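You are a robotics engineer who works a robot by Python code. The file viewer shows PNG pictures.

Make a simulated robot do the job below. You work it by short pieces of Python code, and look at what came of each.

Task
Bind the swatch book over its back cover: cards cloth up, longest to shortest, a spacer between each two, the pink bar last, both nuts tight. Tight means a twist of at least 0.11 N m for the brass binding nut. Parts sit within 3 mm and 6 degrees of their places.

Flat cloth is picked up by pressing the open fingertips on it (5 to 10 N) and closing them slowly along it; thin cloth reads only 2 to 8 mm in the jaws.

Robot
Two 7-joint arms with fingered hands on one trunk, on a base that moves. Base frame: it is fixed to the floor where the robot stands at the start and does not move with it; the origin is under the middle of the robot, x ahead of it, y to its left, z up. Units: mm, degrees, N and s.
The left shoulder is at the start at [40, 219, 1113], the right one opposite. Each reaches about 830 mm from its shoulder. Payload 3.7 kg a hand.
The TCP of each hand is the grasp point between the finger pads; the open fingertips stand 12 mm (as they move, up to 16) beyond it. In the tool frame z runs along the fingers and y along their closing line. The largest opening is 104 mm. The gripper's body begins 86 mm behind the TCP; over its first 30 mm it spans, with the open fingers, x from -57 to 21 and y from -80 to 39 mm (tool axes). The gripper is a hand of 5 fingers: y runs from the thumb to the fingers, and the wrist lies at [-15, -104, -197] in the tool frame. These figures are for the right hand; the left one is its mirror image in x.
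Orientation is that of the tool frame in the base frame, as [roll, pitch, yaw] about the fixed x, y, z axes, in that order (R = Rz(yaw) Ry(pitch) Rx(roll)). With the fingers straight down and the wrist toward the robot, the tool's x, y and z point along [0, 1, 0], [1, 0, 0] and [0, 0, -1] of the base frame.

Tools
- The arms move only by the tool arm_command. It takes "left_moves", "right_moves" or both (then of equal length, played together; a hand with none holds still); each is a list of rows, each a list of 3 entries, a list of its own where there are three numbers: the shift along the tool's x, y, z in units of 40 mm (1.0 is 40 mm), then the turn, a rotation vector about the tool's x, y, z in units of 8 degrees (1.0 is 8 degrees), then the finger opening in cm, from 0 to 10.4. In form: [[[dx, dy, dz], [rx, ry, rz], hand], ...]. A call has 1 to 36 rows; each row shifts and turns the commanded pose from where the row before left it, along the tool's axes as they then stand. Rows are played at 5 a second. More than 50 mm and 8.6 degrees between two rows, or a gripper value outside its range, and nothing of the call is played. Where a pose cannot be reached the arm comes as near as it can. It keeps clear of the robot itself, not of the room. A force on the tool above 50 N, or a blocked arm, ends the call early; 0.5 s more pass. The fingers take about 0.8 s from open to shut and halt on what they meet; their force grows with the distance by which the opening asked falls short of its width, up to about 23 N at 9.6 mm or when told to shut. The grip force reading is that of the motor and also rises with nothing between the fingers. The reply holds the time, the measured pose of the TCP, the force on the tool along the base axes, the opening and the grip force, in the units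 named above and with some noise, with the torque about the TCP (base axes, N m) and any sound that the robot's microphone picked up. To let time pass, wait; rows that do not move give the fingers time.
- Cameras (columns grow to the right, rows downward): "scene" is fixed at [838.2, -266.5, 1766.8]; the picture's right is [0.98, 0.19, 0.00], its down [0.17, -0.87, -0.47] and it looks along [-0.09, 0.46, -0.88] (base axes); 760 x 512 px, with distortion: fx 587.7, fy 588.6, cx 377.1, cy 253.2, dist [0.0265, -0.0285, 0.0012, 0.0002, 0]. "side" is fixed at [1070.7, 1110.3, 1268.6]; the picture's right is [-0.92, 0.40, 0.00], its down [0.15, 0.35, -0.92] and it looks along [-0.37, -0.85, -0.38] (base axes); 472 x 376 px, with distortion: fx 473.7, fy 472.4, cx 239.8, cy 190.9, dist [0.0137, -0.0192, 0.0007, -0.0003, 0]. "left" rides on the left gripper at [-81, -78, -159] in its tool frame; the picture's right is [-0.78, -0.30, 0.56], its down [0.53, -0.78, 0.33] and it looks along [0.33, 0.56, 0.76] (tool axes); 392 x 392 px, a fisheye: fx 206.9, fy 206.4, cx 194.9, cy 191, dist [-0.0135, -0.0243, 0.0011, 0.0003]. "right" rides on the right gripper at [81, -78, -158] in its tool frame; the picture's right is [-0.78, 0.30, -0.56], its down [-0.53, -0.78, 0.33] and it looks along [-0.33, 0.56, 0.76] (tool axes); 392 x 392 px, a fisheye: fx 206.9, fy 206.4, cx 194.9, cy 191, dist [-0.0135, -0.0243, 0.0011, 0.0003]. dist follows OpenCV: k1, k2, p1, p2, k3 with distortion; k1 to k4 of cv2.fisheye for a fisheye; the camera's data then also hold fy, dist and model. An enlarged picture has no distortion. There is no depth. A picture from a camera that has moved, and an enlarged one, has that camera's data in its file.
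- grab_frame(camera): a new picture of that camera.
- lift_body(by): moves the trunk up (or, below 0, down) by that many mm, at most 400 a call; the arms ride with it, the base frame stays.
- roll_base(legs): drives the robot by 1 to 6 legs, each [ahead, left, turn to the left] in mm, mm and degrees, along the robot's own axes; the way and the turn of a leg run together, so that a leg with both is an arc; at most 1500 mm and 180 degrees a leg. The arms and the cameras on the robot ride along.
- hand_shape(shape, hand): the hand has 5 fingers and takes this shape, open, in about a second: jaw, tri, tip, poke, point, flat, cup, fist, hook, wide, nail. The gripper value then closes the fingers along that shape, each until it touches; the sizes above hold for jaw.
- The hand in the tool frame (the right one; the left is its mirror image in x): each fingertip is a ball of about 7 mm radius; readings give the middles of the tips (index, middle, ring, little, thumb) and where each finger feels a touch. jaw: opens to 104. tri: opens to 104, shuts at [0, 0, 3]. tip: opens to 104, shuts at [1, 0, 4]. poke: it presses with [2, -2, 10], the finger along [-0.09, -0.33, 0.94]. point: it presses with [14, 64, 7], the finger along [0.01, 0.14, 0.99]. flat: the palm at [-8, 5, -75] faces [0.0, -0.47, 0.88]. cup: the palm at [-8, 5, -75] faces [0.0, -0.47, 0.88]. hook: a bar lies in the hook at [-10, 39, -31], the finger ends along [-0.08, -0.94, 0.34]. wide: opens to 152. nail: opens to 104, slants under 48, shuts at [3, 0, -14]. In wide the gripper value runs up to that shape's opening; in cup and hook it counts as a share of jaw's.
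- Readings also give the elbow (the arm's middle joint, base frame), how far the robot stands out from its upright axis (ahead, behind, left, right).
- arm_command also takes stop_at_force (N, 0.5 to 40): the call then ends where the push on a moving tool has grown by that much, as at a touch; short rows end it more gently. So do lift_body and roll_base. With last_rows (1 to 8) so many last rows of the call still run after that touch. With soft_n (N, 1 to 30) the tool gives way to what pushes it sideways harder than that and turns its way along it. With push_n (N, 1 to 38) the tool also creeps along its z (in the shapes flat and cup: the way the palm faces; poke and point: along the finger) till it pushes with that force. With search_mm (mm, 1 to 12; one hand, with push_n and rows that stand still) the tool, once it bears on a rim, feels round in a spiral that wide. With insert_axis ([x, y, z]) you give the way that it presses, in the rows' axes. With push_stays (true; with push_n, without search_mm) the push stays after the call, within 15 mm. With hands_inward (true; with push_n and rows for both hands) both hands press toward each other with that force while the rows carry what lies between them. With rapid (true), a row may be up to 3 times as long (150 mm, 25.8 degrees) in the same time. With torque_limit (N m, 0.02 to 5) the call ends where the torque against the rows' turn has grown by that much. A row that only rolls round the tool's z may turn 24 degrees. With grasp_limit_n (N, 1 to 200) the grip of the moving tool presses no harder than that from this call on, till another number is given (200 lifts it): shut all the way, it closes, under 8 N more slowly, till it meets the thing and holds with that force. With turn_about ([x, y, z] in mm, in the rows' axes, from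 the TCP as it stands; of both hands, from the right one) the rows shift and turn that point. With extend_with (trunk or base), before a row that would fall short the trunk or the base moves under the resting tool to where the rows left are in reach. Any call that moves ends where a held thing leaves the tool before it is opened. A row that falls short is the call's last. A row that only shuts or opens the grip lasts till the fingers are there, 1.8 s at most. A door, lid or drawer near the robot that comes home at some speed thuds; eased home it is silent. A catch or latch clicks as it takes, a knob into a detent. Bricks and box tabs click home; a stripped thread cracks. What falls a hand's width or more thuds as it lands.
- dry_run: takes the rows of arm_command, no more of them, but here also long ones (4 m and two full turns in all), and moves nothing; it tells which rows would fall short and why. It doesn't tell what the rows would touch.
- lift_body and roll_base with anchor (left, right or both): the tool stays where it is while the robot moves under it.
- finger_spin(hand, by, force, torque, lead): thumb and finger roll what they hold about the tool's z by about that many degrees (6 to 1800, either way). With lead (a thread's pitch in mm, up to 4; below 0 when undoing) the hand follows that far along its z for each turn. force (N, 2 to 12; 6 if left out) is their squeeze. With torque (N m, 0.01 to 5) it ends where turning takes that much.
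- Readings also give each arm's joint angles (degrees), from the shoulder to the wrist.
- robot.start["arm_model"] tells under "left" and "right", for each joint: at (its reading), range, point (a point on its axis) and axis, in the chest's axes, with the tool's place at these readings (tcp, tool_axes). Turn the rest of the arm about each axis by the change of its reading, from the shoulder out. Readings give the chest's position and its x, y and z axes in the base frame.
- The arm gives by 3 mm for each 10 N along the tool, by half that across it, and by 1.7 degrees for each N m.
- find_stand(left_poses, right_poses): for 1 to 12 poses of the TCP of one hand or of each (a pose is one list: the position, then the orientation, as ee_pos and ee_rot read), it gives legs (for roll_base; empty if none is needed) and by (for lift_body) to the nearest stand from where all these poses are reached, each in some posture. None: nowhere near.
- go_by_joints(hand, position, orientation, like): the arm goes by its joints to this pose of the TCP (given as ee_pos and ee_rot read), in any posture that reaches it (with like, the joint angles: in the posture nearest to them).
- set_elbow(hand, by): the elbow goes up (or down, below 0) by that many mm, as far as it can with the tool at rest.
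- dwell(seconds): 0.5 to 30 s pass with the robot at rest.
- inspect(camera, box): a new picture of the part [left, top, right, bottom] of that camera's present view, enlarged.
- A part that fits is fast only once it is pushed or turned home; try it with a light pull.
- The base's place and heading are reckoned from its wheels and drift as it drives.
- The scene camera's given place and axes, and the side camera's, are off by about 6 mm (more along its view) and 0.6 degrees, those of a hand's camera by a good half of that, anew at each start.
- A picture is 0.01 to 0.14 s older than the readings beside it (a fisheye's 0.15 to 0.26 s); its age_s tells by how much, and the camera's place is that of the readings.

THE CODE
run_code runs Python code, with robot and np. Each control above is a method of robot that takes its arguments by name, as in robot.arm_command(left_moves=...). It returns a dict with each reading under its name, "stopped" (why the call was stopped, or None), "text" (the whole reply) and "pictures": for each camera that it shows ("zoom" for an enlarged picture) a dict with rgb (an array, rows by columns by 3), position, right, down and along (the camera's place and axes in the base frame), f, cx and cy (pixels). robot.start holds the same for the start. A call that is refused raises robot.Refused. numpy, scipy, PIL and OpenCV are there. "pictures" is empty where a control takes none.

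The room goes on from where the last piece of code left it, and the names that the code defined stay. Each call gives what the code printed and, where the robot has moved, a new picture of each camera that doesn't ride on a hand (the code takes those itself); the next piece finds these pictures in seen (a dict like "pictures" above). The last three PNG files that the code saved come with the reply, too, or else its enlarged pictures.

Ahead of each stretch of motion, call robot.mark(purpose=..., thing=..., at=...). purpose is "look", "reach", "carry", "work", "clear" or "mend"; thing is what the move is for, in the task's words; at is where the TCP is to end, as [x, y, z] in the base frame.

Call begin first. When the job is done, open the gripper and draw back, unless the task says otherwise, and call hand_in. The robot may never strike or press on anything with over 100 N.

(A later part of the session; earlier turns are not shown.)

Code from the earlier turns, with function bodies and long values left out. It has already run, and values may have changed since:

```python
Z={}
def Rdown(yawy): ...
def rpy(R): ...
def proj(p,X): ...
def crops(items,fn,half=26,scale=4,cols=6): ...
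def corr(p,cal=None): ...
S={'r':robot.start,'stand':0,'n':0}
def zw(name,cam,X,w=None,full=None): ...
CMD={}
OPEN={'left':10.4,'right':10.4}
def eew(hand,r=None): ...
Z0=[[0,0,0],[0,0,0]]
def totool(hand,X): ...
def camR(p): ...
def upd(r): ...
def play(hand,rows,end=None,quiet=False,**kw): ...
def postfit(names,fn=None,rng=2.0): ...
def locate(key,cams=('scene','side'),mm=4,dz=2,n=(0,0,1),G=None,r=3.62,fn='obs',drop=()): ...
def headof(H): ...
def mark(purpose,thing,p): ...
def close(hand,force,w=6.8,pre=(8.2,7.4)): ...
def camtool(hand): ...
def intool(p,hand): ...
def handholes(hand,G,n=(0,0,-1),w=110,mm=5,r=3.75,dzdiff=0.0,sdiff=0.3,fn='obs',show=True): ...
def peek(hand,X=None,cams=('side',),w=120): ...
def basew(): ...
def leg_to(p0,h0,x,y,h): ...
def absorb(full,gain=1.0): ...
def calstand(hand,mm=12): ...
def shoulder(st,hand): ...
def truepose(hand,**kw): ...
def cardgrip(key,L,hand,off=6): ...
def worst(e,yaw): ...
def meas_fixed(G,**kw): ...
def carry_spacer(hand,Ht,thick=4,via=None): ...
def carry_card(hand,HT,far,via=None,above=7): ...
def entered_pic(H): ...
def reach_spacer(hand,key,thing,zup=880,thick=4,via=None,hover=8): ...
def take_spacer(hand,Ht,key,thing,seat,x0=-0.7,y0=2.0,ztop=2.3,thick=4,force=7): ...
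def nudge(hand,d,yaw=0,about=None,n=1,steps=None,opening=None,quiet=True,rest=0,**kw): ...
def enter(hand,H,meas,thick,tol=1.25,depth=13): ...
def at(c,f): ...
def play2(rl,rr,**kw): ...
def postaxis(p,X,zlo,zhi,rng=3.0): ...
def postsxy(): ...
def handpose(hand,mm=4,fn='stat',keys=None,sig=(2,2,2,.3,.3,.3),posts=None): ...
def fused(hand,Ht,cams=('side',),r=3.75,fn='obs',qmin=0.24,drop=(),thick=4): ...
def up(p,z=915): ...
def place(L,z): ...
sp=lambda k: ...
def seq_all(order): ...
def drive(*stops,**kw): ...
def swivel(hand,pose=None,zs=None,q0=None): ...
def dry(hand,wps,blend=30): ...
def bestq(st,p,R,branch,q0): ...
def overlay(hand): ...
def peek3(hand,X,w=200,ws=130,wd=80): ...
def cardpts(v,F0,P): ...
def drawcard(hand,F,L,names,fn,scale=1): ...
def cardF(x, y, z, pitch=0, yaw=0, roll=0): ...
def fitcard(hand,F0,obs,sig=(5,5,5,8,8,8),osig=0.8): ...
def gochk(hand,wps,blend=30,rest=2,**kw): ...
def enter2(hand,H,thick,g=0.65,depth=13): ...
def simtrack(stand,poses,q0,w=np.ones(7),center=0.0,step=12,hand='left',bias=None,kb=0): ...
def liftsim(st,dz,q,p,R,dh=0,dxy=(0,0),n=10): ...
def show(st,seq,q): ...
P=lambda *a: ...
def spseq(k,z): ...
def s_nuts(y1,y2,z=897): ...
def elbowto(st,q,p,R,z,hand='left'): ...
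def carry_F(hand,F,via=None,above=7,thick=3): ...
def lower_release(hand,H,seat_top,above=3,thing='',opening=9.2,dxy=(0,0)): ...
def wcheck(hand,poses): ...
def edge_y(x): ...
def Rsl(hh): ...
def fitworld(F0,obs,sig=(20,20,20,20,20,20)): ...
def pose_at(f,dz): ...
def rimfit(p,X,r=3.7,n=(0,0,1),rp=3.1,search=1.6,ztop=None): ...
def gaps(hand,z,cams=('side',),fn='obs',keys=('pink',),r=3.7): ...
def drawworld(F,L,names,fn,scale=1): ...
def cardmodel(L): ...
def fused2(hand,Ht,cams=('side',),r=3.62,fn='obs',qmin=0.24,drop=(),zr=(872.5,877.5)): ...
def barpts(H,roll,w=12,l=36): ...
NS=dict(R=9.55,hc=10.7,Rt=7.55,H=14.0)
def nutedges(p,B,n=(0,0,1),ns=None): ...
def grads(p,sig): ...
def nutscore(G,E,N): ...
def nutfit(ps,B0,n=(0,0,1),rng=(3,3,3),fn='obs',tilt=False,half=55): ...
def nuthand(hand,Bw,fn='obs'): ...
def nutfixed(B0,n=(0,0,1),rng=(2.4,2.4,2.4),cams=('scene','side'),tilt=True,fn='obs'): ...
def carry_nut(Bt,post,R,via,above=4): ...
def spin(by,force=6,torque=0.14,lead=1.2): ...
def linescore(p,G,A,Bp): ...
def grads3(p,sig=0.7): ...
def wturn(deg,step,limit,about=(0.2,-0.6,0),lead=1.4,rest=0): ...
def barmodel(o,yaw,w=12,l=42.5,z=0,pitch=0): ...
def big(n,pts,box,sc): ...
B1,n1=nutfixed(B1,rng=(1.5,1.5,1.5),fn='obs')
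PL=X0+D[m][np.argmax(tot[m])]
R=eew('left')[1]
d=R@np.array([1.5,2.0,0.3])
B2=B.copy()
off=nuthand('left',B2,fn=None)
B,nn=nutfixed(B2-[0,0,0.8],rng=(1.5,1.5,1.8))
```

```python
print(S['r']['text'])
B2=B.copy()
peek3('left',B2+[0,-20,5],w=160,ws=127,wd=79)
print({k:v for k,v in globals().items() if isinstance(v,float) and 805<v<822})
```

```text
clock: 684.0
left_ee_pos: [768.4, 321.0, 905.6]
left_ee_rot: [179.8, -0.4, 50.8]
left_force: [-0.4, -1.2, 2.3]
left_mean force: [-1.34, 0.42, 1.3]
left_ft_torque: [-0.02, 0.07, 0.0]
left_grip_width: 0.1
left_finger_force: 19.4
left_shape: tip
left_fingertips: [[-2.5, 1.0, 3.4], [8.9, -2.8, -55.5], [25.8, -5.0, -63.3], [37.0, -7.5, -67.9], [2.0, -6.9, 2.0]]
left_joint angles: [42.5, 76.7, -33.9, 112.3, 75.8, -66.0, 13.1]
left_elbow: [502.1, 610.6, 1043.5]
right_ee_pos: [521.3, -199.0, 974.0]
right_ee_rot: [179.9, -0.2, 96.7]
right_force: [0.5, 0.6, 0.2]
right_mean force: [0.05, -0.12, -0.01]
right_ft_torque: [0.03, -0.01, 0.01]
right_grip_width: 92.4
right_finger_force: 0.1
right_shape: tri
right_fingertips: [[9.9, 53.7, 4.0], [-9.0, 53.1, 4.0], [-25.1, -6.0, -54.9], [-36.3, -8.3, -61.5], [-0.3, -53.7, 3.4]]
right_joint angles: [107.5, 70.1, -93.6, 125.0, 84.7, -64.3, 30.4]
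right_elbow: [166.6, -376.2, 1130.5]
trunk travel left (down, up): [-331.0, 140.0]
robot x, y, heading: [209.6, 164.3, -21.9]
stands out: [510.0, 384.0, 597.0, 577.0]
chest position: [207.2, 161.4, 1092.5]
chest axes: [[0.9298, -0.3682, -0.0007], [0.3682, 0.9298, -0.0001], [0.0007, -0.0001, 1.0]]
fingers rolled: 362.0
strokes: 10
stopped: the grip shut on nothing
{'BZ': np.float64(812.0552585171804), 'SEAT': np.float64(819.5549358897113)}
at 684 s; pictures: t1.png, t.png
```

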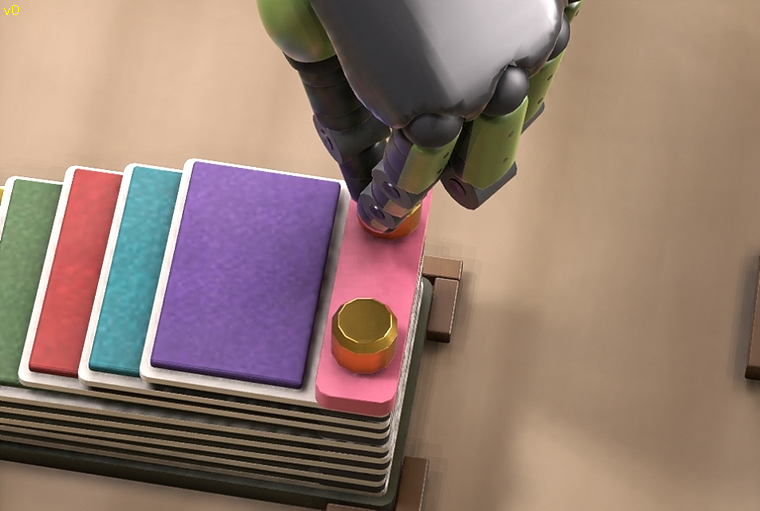

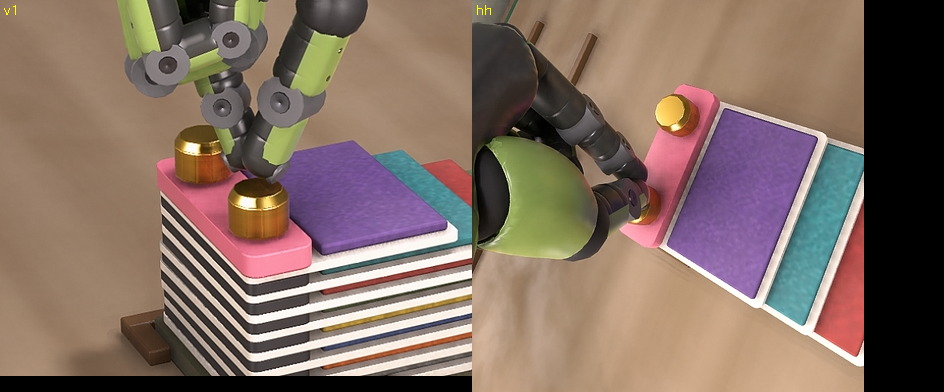

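```python
ps=[corr(Z['q0']),corr(Z['q1'])]
def circ(c,r,n=36): a=np.linspace(0,2*np.pi,n,endpoint=False); return np.array(c)+np.column_stack([r*np.cos(a),r*np.sin(a),0*a])
items=[]
for p in ps:
    items.append((p['cam'],p,proj(p,PL-[0,0,8]),np.repeat(np.vstack([proj(p,circ(P(PL[0]+.5,PL[1],879.55),3.7)),proj(p,circ(PL,1.9,16))]),2,0)))
crops(items,'obs',half=36,scale=11,cols=2)
```

```text
at 684 s; pictures: obs.png
```

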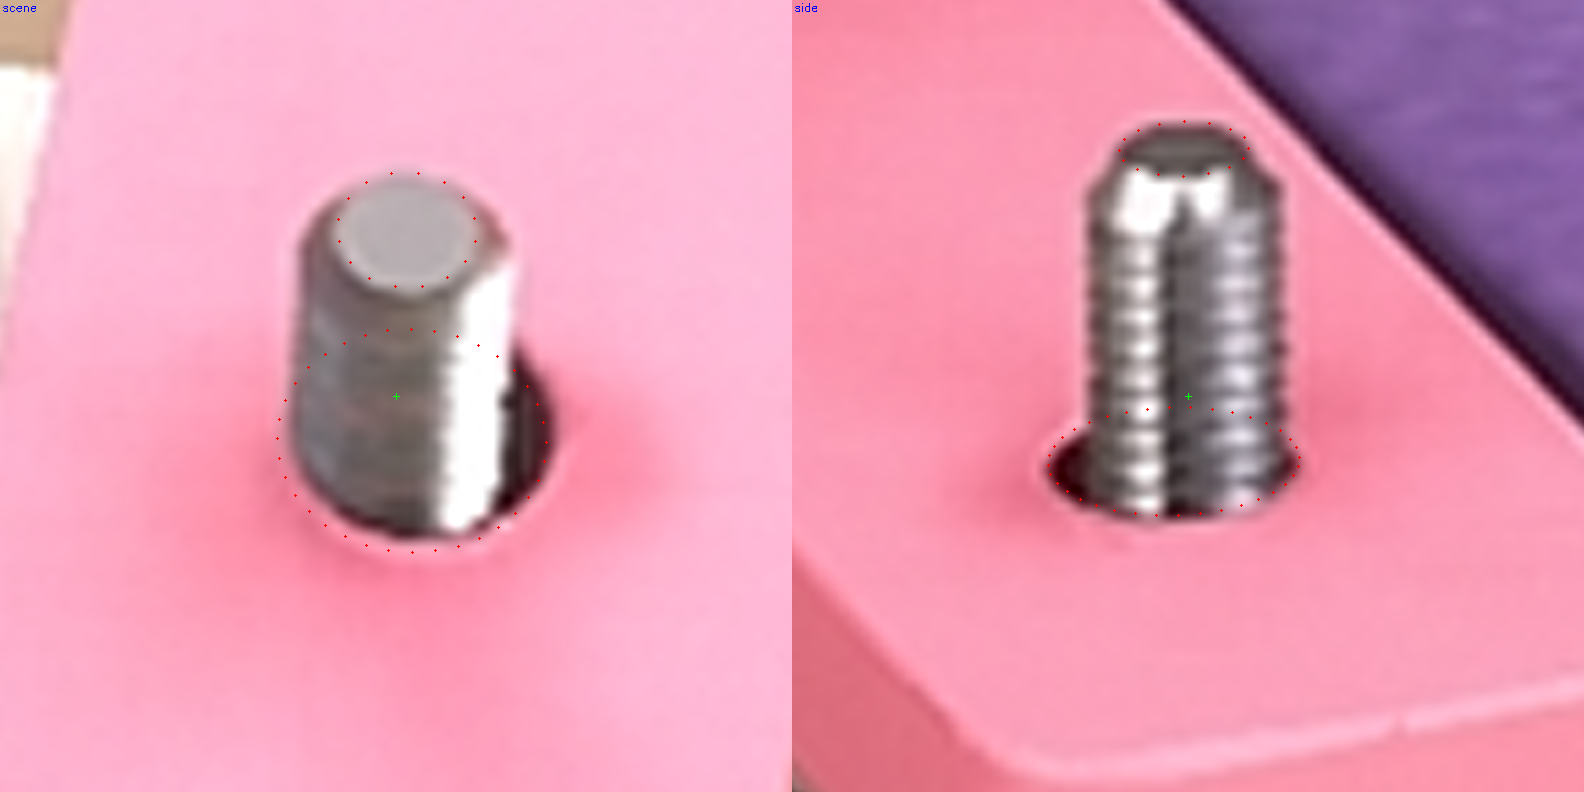

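```python
g,Rg=eew('left'); OPEN['left']=0.0
mark('mend','second brass binding nut',P(769.3,343,891.5))
gochk('left',[(g+[0,2,8],Rdown(-33),0.8,6),(P(769.3,343,915),Rdown(35),4.0,10)],blend=5,rest=1)
r=upd(robot.hand_shape(shape='tri',hand='left')); S['n']+=1; CMD.pop('left',None); OPEN['left']=10.4
print(r['left_fingertips'],r['left_grip_width'],eew('left')[0])
B1,_=nutfixed(B1,rng=(2,2,1.5),fn='t1'); B2,_=nutfixed(B2,rng=(2,2,1.5),fn='t')
```

```text
wrist dist 341..371 ik err 0.0 margin 0 elbow z min 1001 q end [  58.   60.  -47.  116.   42. -115.   90.]
t=686.9 stopped=None pos=[768.4, 334.0, 915.3] rot=[179.9, 0.2, 124.7] F=[-0.2, 0.3, 0.5] T=[0.02, -0.02, -0.01] w=39.4 ff=0.1
    left_fingertips: [[0.2, 27.0, 4.5], [9.8, -3.9, -47.2], [25.2, -7.5, -55.6], [35.9, -7.5, -61.8], [0.6, -28.3, 3.4]]
    left_joint angles: [59.5, 60.0, -47.6, 116.6, 43.3, -115.4, 90.3]
    left_elbow: [564.9, 541.4, 1016.9]
    left joints allow a turn about the tool's z of: [250.0, -90.0]
    world [768.5 343.3 915.6] miss [-0.8  0.3  0.6] [-0.1, -0.04, 0.18]
[[-8.3, 57.8, 2.6], [9.3, 53.8, 4.1], [25.2, -7.5, -55.6], [35.9, -7.5, -61.8], [0.3, -58.8, 1.5]] 92.6 [768.9 341.7 914.9]
nut bottom [769.96, 293.05, 880.68] tilt [-0.9, 0.6] score 0.89
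nut bottom [769.19, 341.27, 880.65] tilt [0.4, -0.3] score 1.05
at 690 s; pictures: scene, side, t1.png, t.png
```

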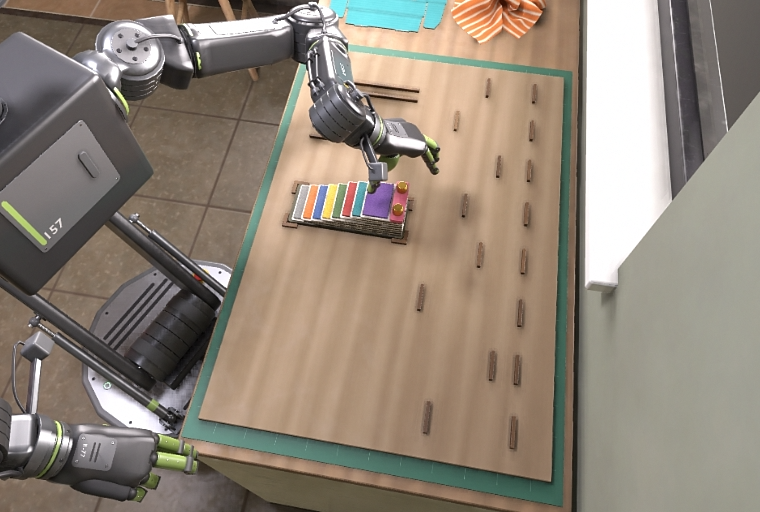

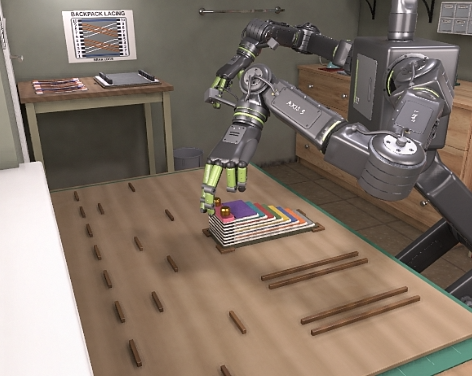

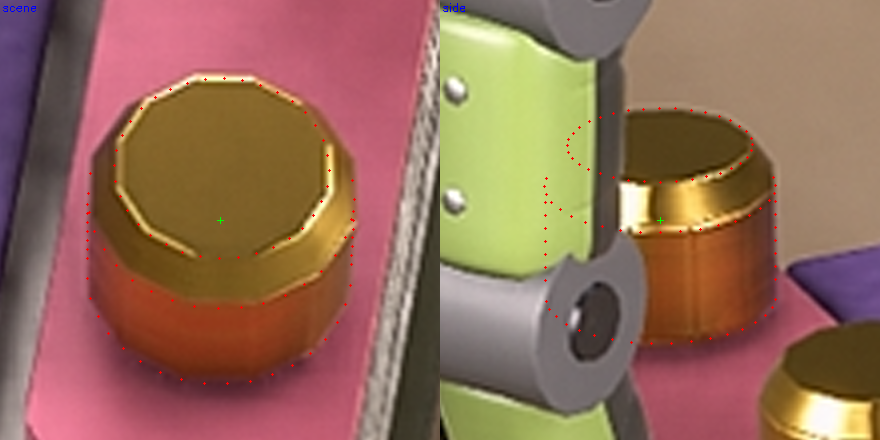

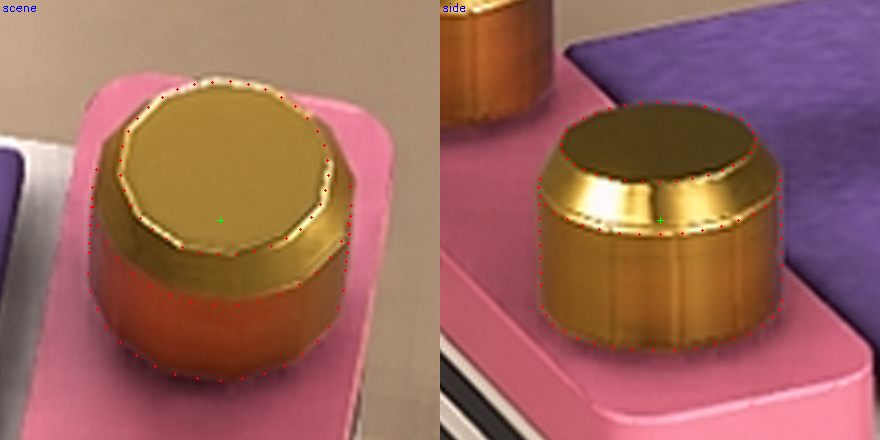

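```python
Rt=Rdown(35); mark('reach','second brass binding nut',P(B2[0],B2[1],891.2))
c=P(B2[0],B2[1],0)-Rt@np.array([0.3,0.0,0])*[1,1,0]
gochk('left',[(c+[0,0,905],Rt,5.0,4),(c+[0,0,892.0],Rt,3.6,4)],blend=4,rest=2)
off=nuthand('left',B2); print('nut in tool by hand camera',totool('left',[B2-off]),'by fixed',totool('left',[B2]))
peek3('left',B2+[0,0,7],w=110,ws=127,wd=79)
r=robot.grab_frame(camera='side'); print([k for k in r.keys()])
```

```text
wrist dist 358..358 ik err 0.0 margin 0 elbow z min 1008 q end [  57.   60.  -49.  116.   41. -112.   91.]
t=692.3 stopped=None pos=[769.9, 333.4, 891.7] rot=[179.7, 0.0, 124.5] F=[0.6, 0.2, -0.5] T=[0.01, 0.02, -0.03] w=36.2 ff=0.0
    left_mean force: [0.15, 0.49, -0.07]
    left_fingertips: [[-8.3, 24.8, 4.4], [9.2, 25.2, 4.1], [25.2, -7.5, -55.6], [35.9, -7.5, -61.8], [-1.0, -25.4, 2.4]]
    left_joint angles: [59.0, 61.5, -52.6, 116.9, 42.5, -111.0, 93.3]
    left_elbow: [561.2, 546.2, 1016.7]
    left joints allow a turn about the tool's z of: [250.0, -80.0]
    world [769.8 343.  891.5] miss [ 0.5  2.  -0.5] [0.11, -0.27, -0.03]
nut bottom [770.3, 341.87, 880.65] tilt [0.0, 0.0] score 0.36
nut in tool by hand camera [[-1.2 -0.3 10.9]] by fixed [[-1.1 -1.6 10.9]]
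['stopped', 'text', 'taken', 'pictures']
at 692 s; pictures: scene, side, obs.png, t1.png, t.png
```

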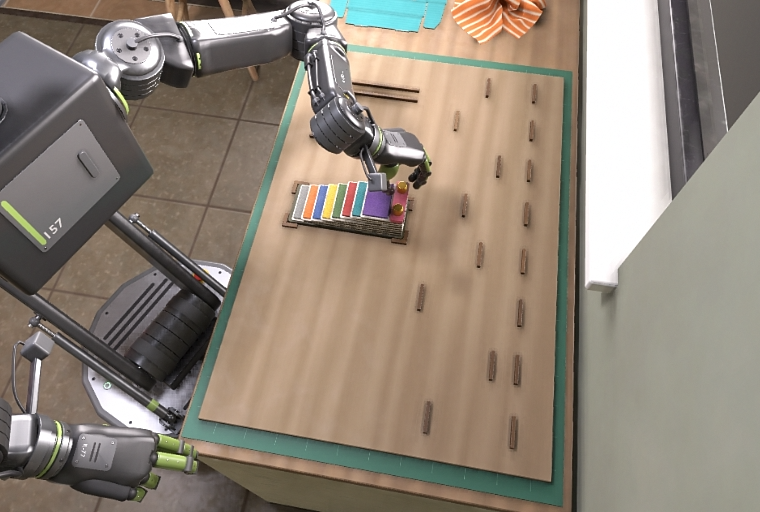

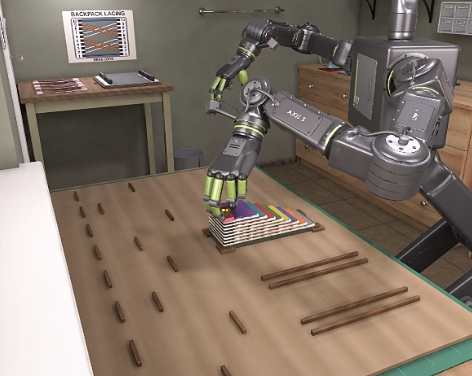

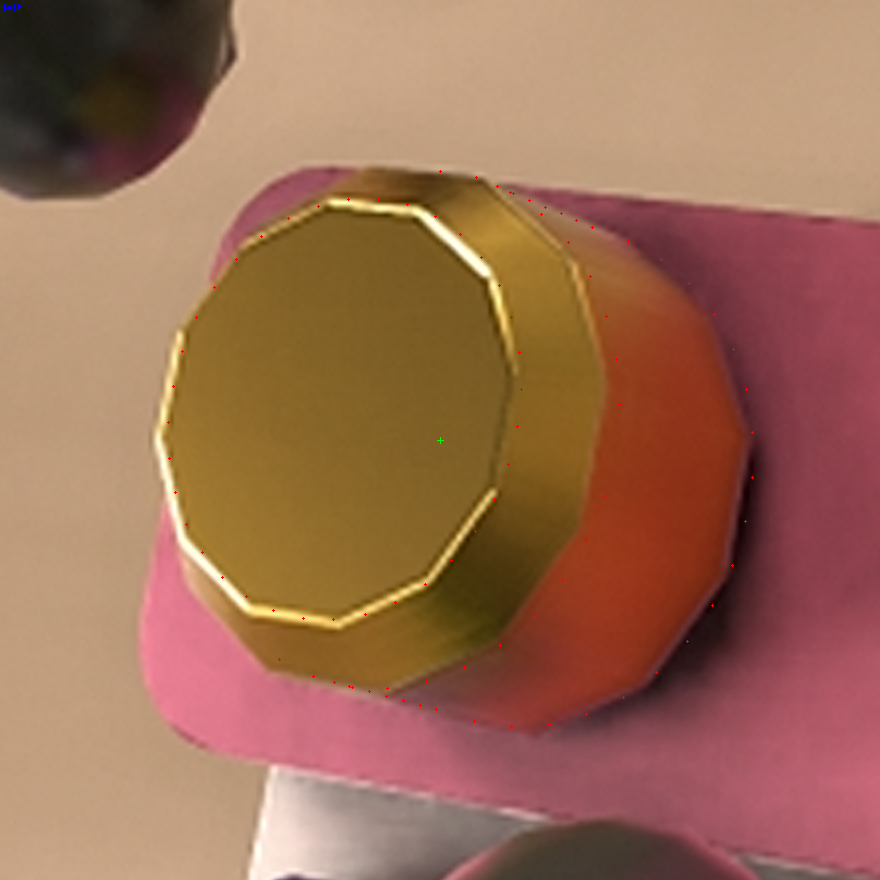

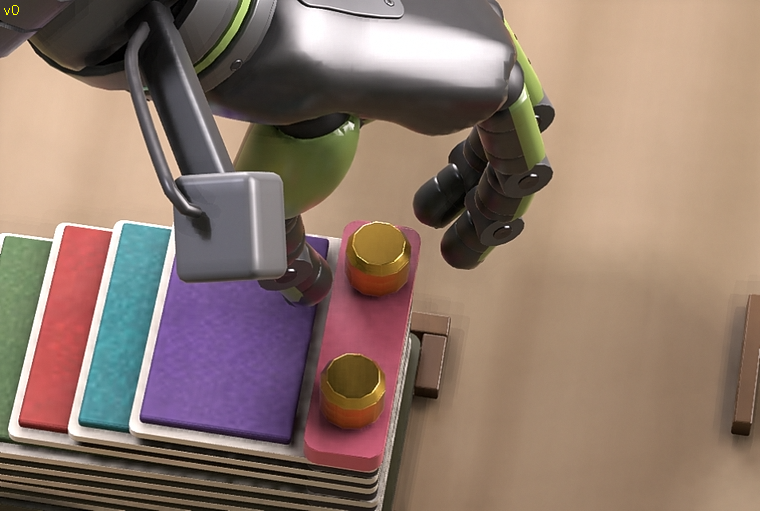

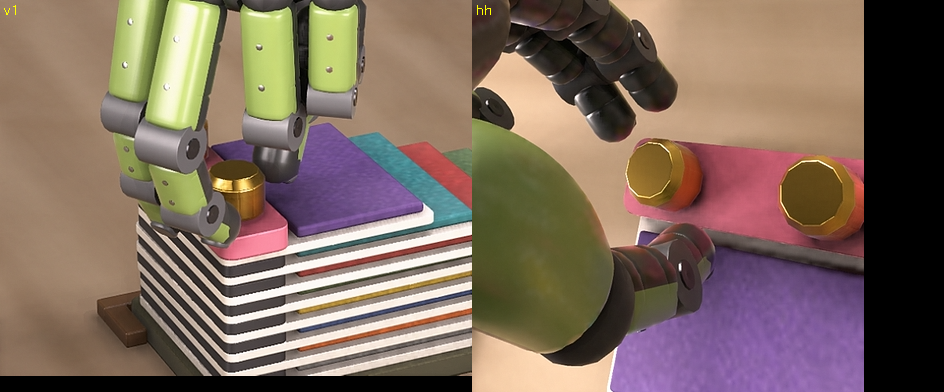

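```python
r=play('left',[[[-0.6/40,-0.5/40,0.1/40],[0,0,0],2.9],[[-0.5/40,-0.4/40,0.1/40],[0,0,0],2.3],Z0+[0.0],Z0+[0.0],Z0+[0.0]],grasp_limit_n=16)
off=nuthand('left',B2,fn=None); print('nut in tool by hand camera',totool('left',[B2-off]),'by fixed',totool('left',[B2]))
peek3('left',B2+[0,0,7],w=90,ws=127,wd=79)
```

```text
t=694.6 stopped=None pos=[768.6, 331.3, 890.8] rot=[179.7, 0.1, 124.3] F=[-2.3, -1.8, 0.4] T=[0.04, 0.03, -0.01] w=17.5 ff=15.6
    left_mean force: [-2.25, -1.36, 0.09]
    left_fingertips: [[-8.6, 14.2, 2.8], [9.9, 12.9, 1.9], [25.2, -6.2, -64.5], [36.2, -6.6, -70.2], [-0.2, -12.2, 2.6]]
    left_touch: [[-5.1, 10.0, 3.1], [7.1, 8.8, 1.9], -, -, [-1.3, -7.9, 1.3]]
    left_joint angles: [59.0, 61.2, -52.7, 116.9, 42.4, -111.2, 93.5]
    left_elbow: [562.4, 547.4, 1013.6]
    left joints allow a turn about the tool's z of: [250.0, -80.0]
    world [769.2 340.8 889.8] miss [-0.1  0.9 -1.9] [0.04, -0.2, -0.18]
nut bottom [770.84, 341.28, 880.65] tilt [0.0, 0.0] score 0.38
nut in tool by hand camera [[-0.5  1.6  9.2]] by fixed [[0.4 0.2 9.2]]
at 695 s; pictures: scene, side, t1.png, t.png
```

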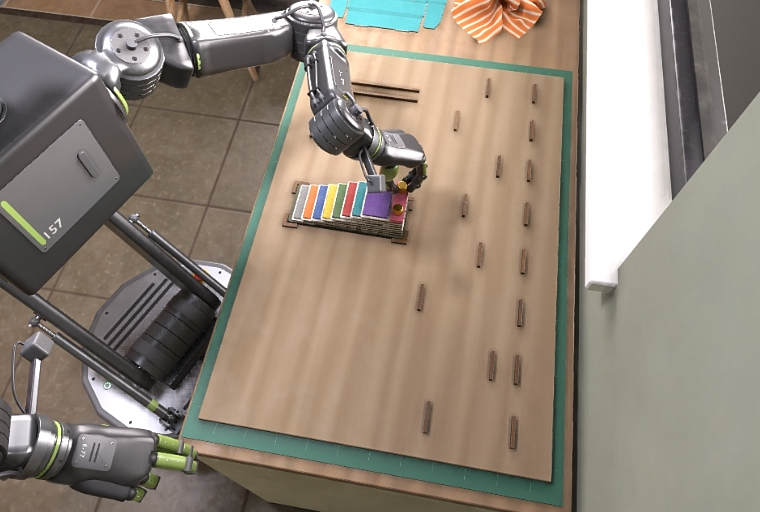

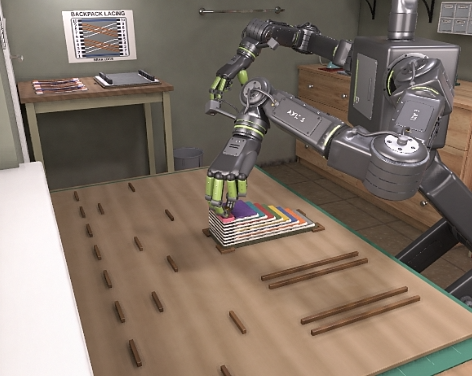

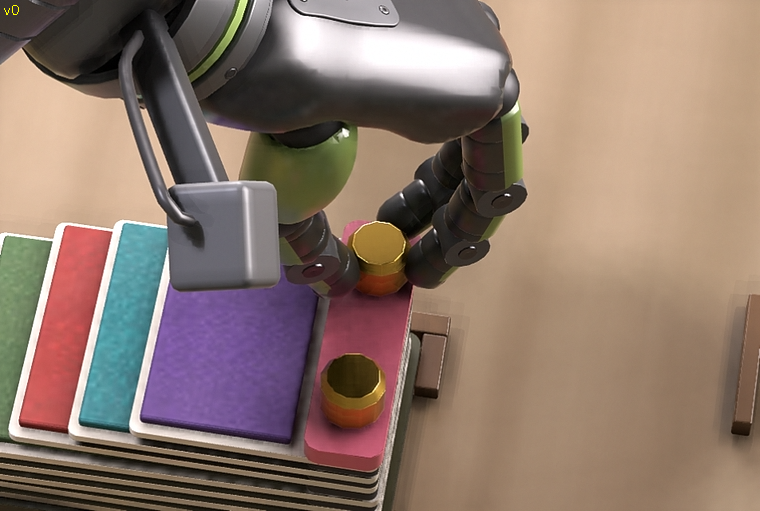

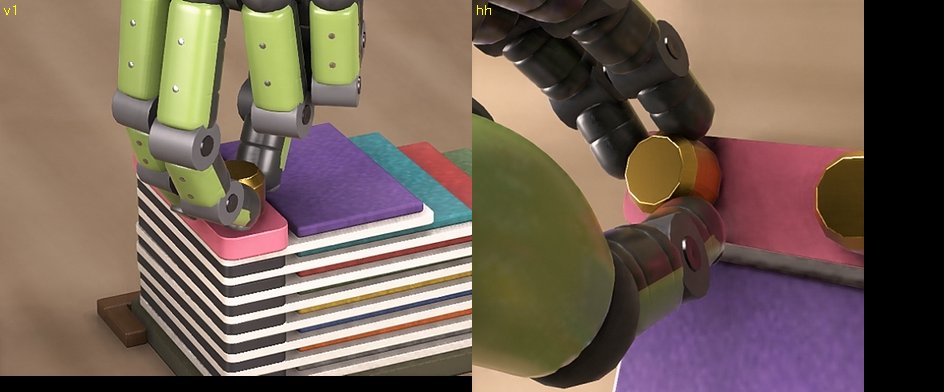

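```python
print(NS)
def facet(B,cam='scene',name='f',fn=None):
    p=corr(zw(name,cam,np.array(B)+[0,0,7],w=None if cam!='left' else 60)); ppm=p['f']/((B-p['position'])@p['along']); G=grads(p,max(.6,.12*ppm)); best=[]
    D=np.array(np.meshgrid(np.arange(-2.4,2.41,.15),np.arange(-2.4,2.41,.15),[0])).reshape(3,-1).T; c=B+[0,0,NS['H']]; sh=proj(p,c+D)-proj(p,c)
    for a in np.arange(0,30,1.):
        bs=(-1,)
        for Rr in (NS['Rt']*1.0,NS['Rt']*1.02):
            t=np.radians(a+30*np.arange(13)); V=c+Rr*np.column_stack([np.cos(t),np.sin(t),0*t]); uv=proj(p,V)
            E=np.vstack([uv[:-1]*(1-f)+uv[1:]*f for f in(.1,.3,.5,.7,.9)]); T=np.tile(uv[1:]-uv[:-1],(5,1)); N=np.column_stack([T[:,1],-T[:,0]]); N/=np.linalg.norm(N,axis=1)[:,None]
            s=nutscore(G,E[None]+sh[:,None],N[None]); i=np.argmax(s)
            if s[i]>bs[0]: bs=(s[i],a,i,uv+sh[i])
        best.append(bs)
    b=max(best,key=lambda x:x[0]); print('corner angle',b[1],'contrast %.3f'%(b[0]-min(x[0] for x in best)),'shift',D[b[2]][:2])
    return (name,p,proj(p,B+[0,0,9]),np.repeat(b[3],2,0))
f0=facet(B2,name='before')
mark('work','second brass binding nut',P(B2[0],B2[1],890.5))
r=wturn(63,3,0.14,about=(0.1,1.5,0),lead=1.0)
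f1=facet(B2,name='after'); crops([f0,f1],'obs',half=50,scale=7,cols=2)
peek3('left',B2+[0,0,7],w=90,ws=127,wd=79)
```

```text
{'R': 9.72, 'hc': 10.2, 'Rt': 7.8, 'H': 13.95}
corner angle 16.0 contrast 0.052 shift [ 0.3 -0. ]
turned 26.8 stopped stopped in row 10 (left hand): the torque grew by the amount asked; the commanded pose is now the measured one T [0.06, -0.05, 0.13] F [-1.5, 0.2, -0.1] w 15.8 ff 15.7 
   tips [-7.0, 14.1, 2.7] [-1.9, -12.2, 1.5] touch [[-6.0, 9.4, 3.0], [5.3, 9.4, 6.8], None, None, [-1.1, -7.3, 0.1]] tcp [767.3 343.1 890.2] t 697.8
corner angle 13.0 contrast 0.057 shift [0.3 0.3]
at 698 s; pictures: scene, side, obs.png, t1.png, t.png
```

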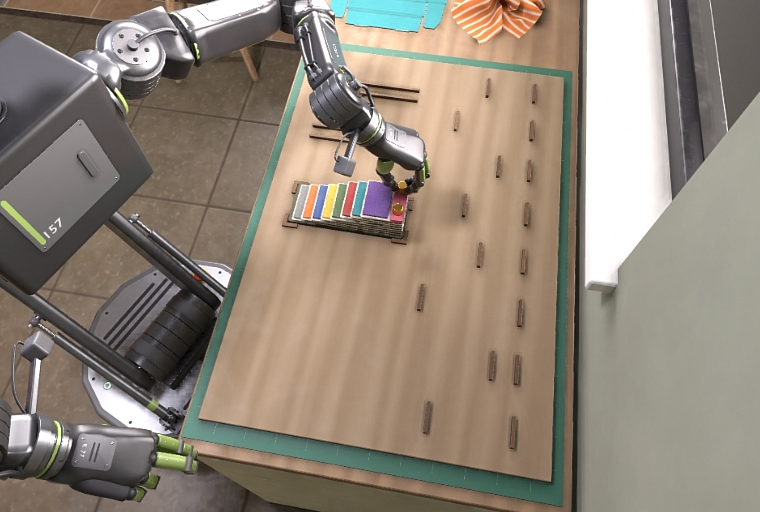

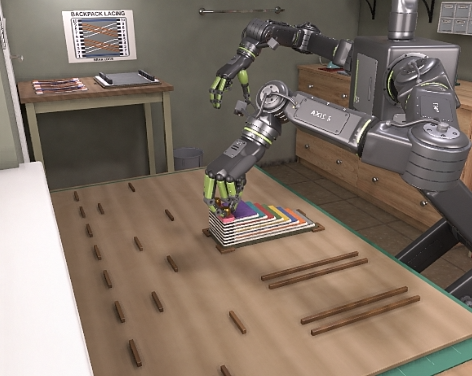

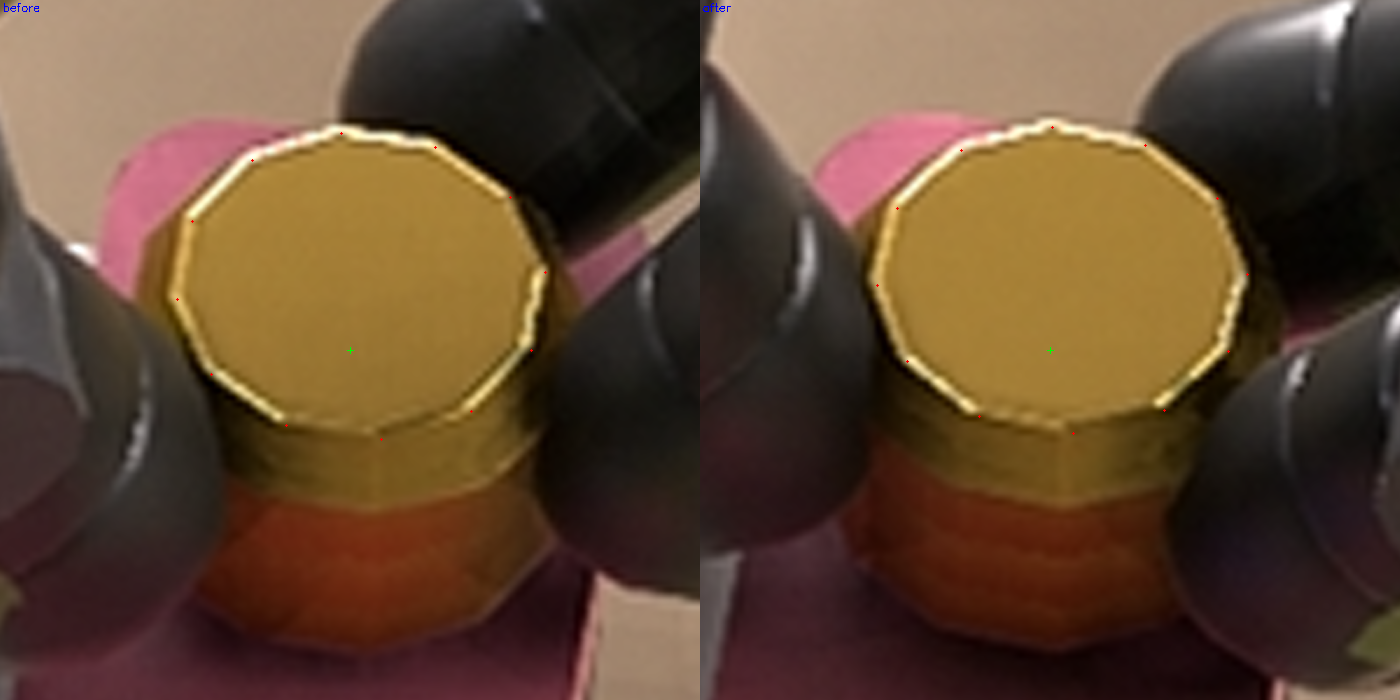

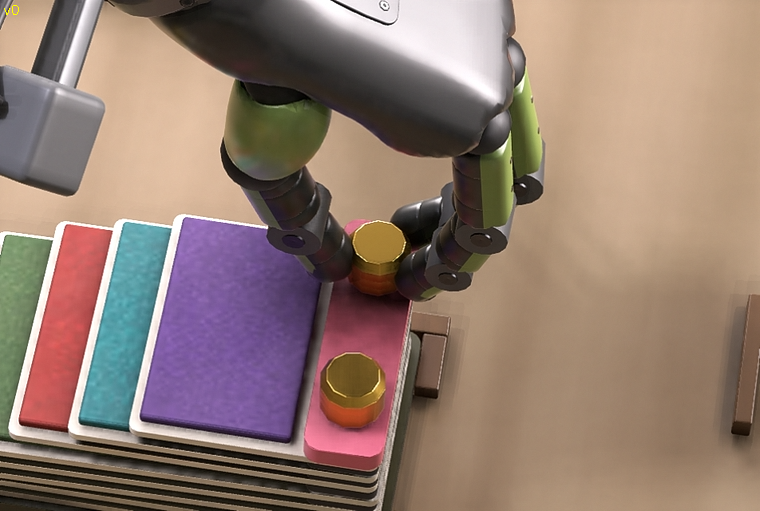

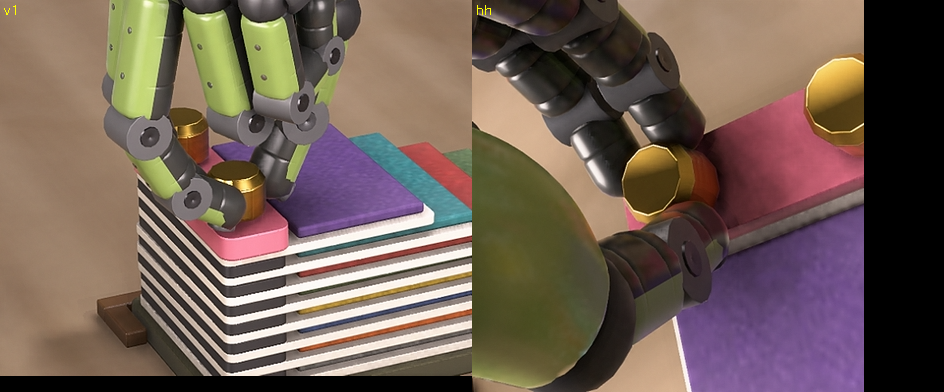

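```python
def tq(n=6):
    T=[];F=[]
    for i in range(n):
        r=upd(robot.dwell(seconds=0.5)); T.append(r['left_ft_torque']); F.append(r['left_force'])
    T=np.array(T); print('Tz',T[:,2].tolist(),'mean',T.mean(0).round(3).tolist(),'F',np.mean(F,0).round(2).tolist(),'touch',r.get('left_touch'),'tips',[r['left_fingertips'][i] for i in(0,1,4)]); return T[:,2].mean()
tq(5)
print(S['r']['text'][:400])
```

```text
Tz [0.14, 0.15, 0.19, 0.16, 0.18] mean [0.064, -0.032, 0.164] F [-3.1, -0.06, 0.02] touch [[-5.5, 9.6, 2.7], [5.2, 9.0, 6.5], None, None, [0.9, -8.3, 1.5]] tips [[-9.0, 15.0, 3.0], [9.5, 11.9, 2.8], [-0.4, -11.5, 1.6]]
clock: 700.5
left_ee_pos: [767.0, 333.7, 891.2]
left_ee_rot: [179.9, -0.7, 97.5]
left_force: [-3.0, 0.7, 0.4]
left_mean force: [-3.25, 0.81, -0.08]
left_ft_torque: [0.07, -0.02, 0.18]
left_grip_width: 15.4
left_finger_force: 15.8
left_shape: tri
left_fingertips: [[-9.0, 15.0, 3.0], [9.5, 11.9, 2.8], [25.0, -4.4, -66.2], [37.1, -5.1, -71.2], [-0.4, -11.5, 1.6]]
left_touch: [[-5.5, 9.6, 2.7], [5.2,
at 701 s; pictures: scene, side
```

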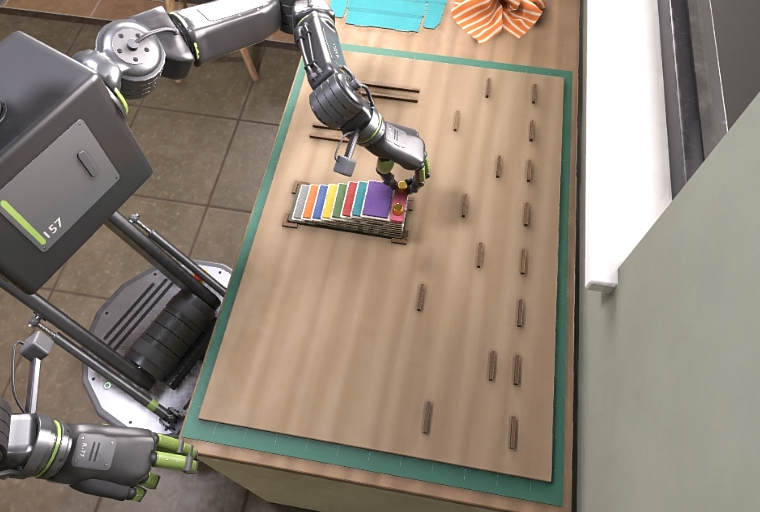

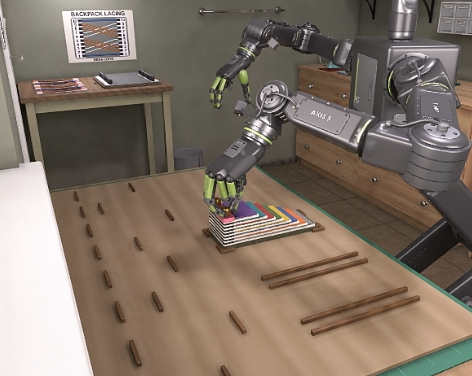

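```python
rows=[[[0,0,-0.6/40],[0,0,2/8],0.0]]*2+[Z0+[0.0]]
r=upd(robot.arm_command(left_moves=rows,turn_about=[0.1,1.5,0])); S['n']+=1; CMD.pop('left',None)
print(r['stopped'],r['left_ft_torque'],r['left_force'],eew('left')[0],rpy(eew('left')[1]),[l for l in r['text'].split('\n') if 'sound' in l or 'crack' in l])
tq(4)
f2=facet(B2,name='after2')
p=corr(zw('s','side',B2+[8,8,4])); crops([f2,('side',p,proj(p,B2+[6,6,5]),None)],'obs',half=60,scale=6,cols=2)
```

```text
None [0.0, 0.04, -0.05] [0.8, 4.5, 1.4] [768.5 344.4 891.4] [179.7  -0.5  93.8] []
Tz [0.0, 0.04, 0.04, 0.05] mean [0.058, 0.0, 0.032] F [3.85, 5.62, 2.92] touch [[-7.3, 7.2, 3.3], None, None, None, [6.0, 1.2, 1.1]] tips [[-10.6, 9.4, 4.0], [9.9, 7.5, 3.1], [6.9, 3.2, -2.1]]
corner angle 9.0 contrast 0.056 shift [-2.1 -0.8]
at 704 s; pictures: scene, side, obs.png
```

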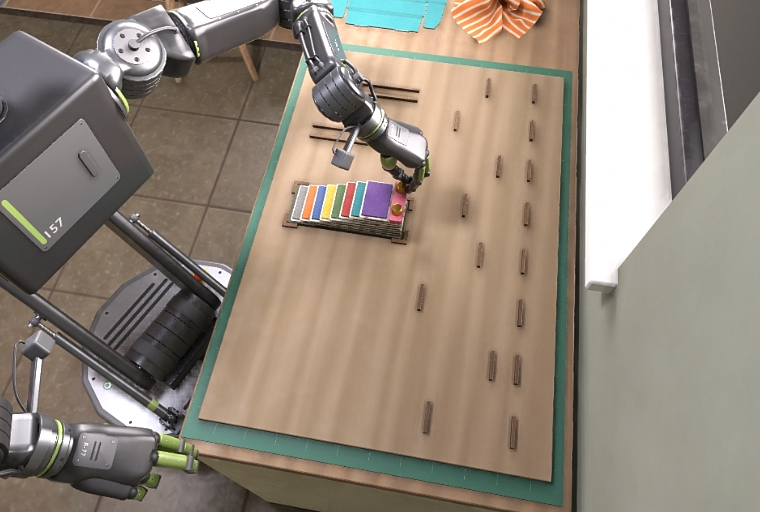

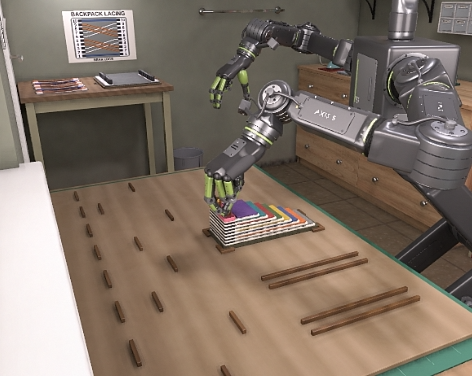

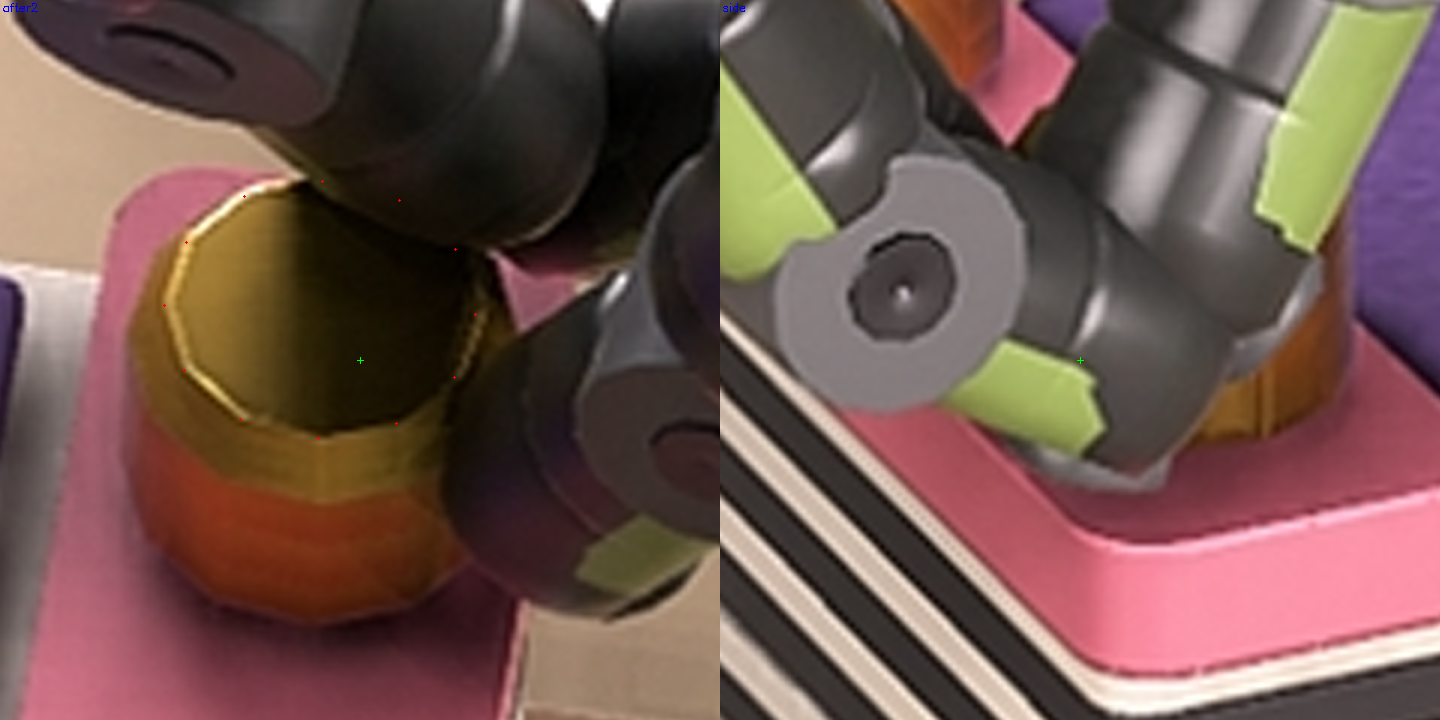

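```python
g,Rg=eew('left'); print(S['r']['left_grip_width'])
mark('clear','second brass binding nut',g+[0,0,22])
OPEN['left']=0.6
B1e=B1+[-1.5,-0.3,0]
gochk('left',[(g+[0.5,1.2,5],Rg,1.2,3),(g+[0,0,19],Rdown(8),3.4,7),(P(B1e[0],B1e[1]+6,911),Rdown(26),3.6,12),(P(B1e[0],B1e[1],906),Rdown(28),3.6,5)],blend=6,rest=2)
B2,_=nutfixed(B2+[-1.5,-0.5,0],rng=(2.4,2.4,1.2),fn='t'); B1,_=nutfixed(B1e,rng=(2.4,2.4,1.2),fn='t1')
print('book heading',np.degrees(np.arctan2(*(B2-B1)[[1,0]]))-90)
f3=facet(B2,name='nut2'); f4=facet(B1,name='nut1'); crops([f3,f4],'obs',half=50,scale=7,cols=2)
```

```text
4.1
wrist dist 342..361 ik err 0.0 margin 2 elbow z min 1015 q end [  64.   54.  -55.  115.   42. -113.   90.]
t=706.6 stopped=None pos=[764.0, 280.9, 903.5] rot=[-179.5, -0.5, 117.2] F=[-0.7, -1.2, -0.2] T=[0.02, 0.03, -0.01] w=35.8 ff=0.0
    left_mean force: [-0.3, 0.03, -0.32]
    left_fingertips: [[-9.0, 25.4, 4.1], [8.8, 24.4, 4.2], [25.2, -7.1, -55.1], [36.2, -8.2, -61.8], [0.2, -26.0, 2.6]]
    left_joint angles: [66.1, 55.4, -58.3, 116.2, 44.5, -111.9, 91.7]
    left_elbow: [584.6, 522.4, 1023.5]
    left joints allow a turn about the tool's z of: [250.0, -100.0]
    world [764.7 290.4 903.1] miss [-3.8 -2.3 -2.9] [0.15, 0.65, -0.32]
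nut bottom [767.18, 341.07, 880.56] tilt [1.1, -0.7] score 0.93
nut bottom [768.32, 292.86, 880.6] tilt [0.2, -0.3] score 0.91
book heading 1.3573039818255381
corner angle 8.0 contrast 0.023 shift [-0.  -0.2]
corner angle 26.0 contrast 0.068 shift [ 0.1 -0.2]
at 707 s; pictures: scene, side, t.png, t1.png, obs.png
```

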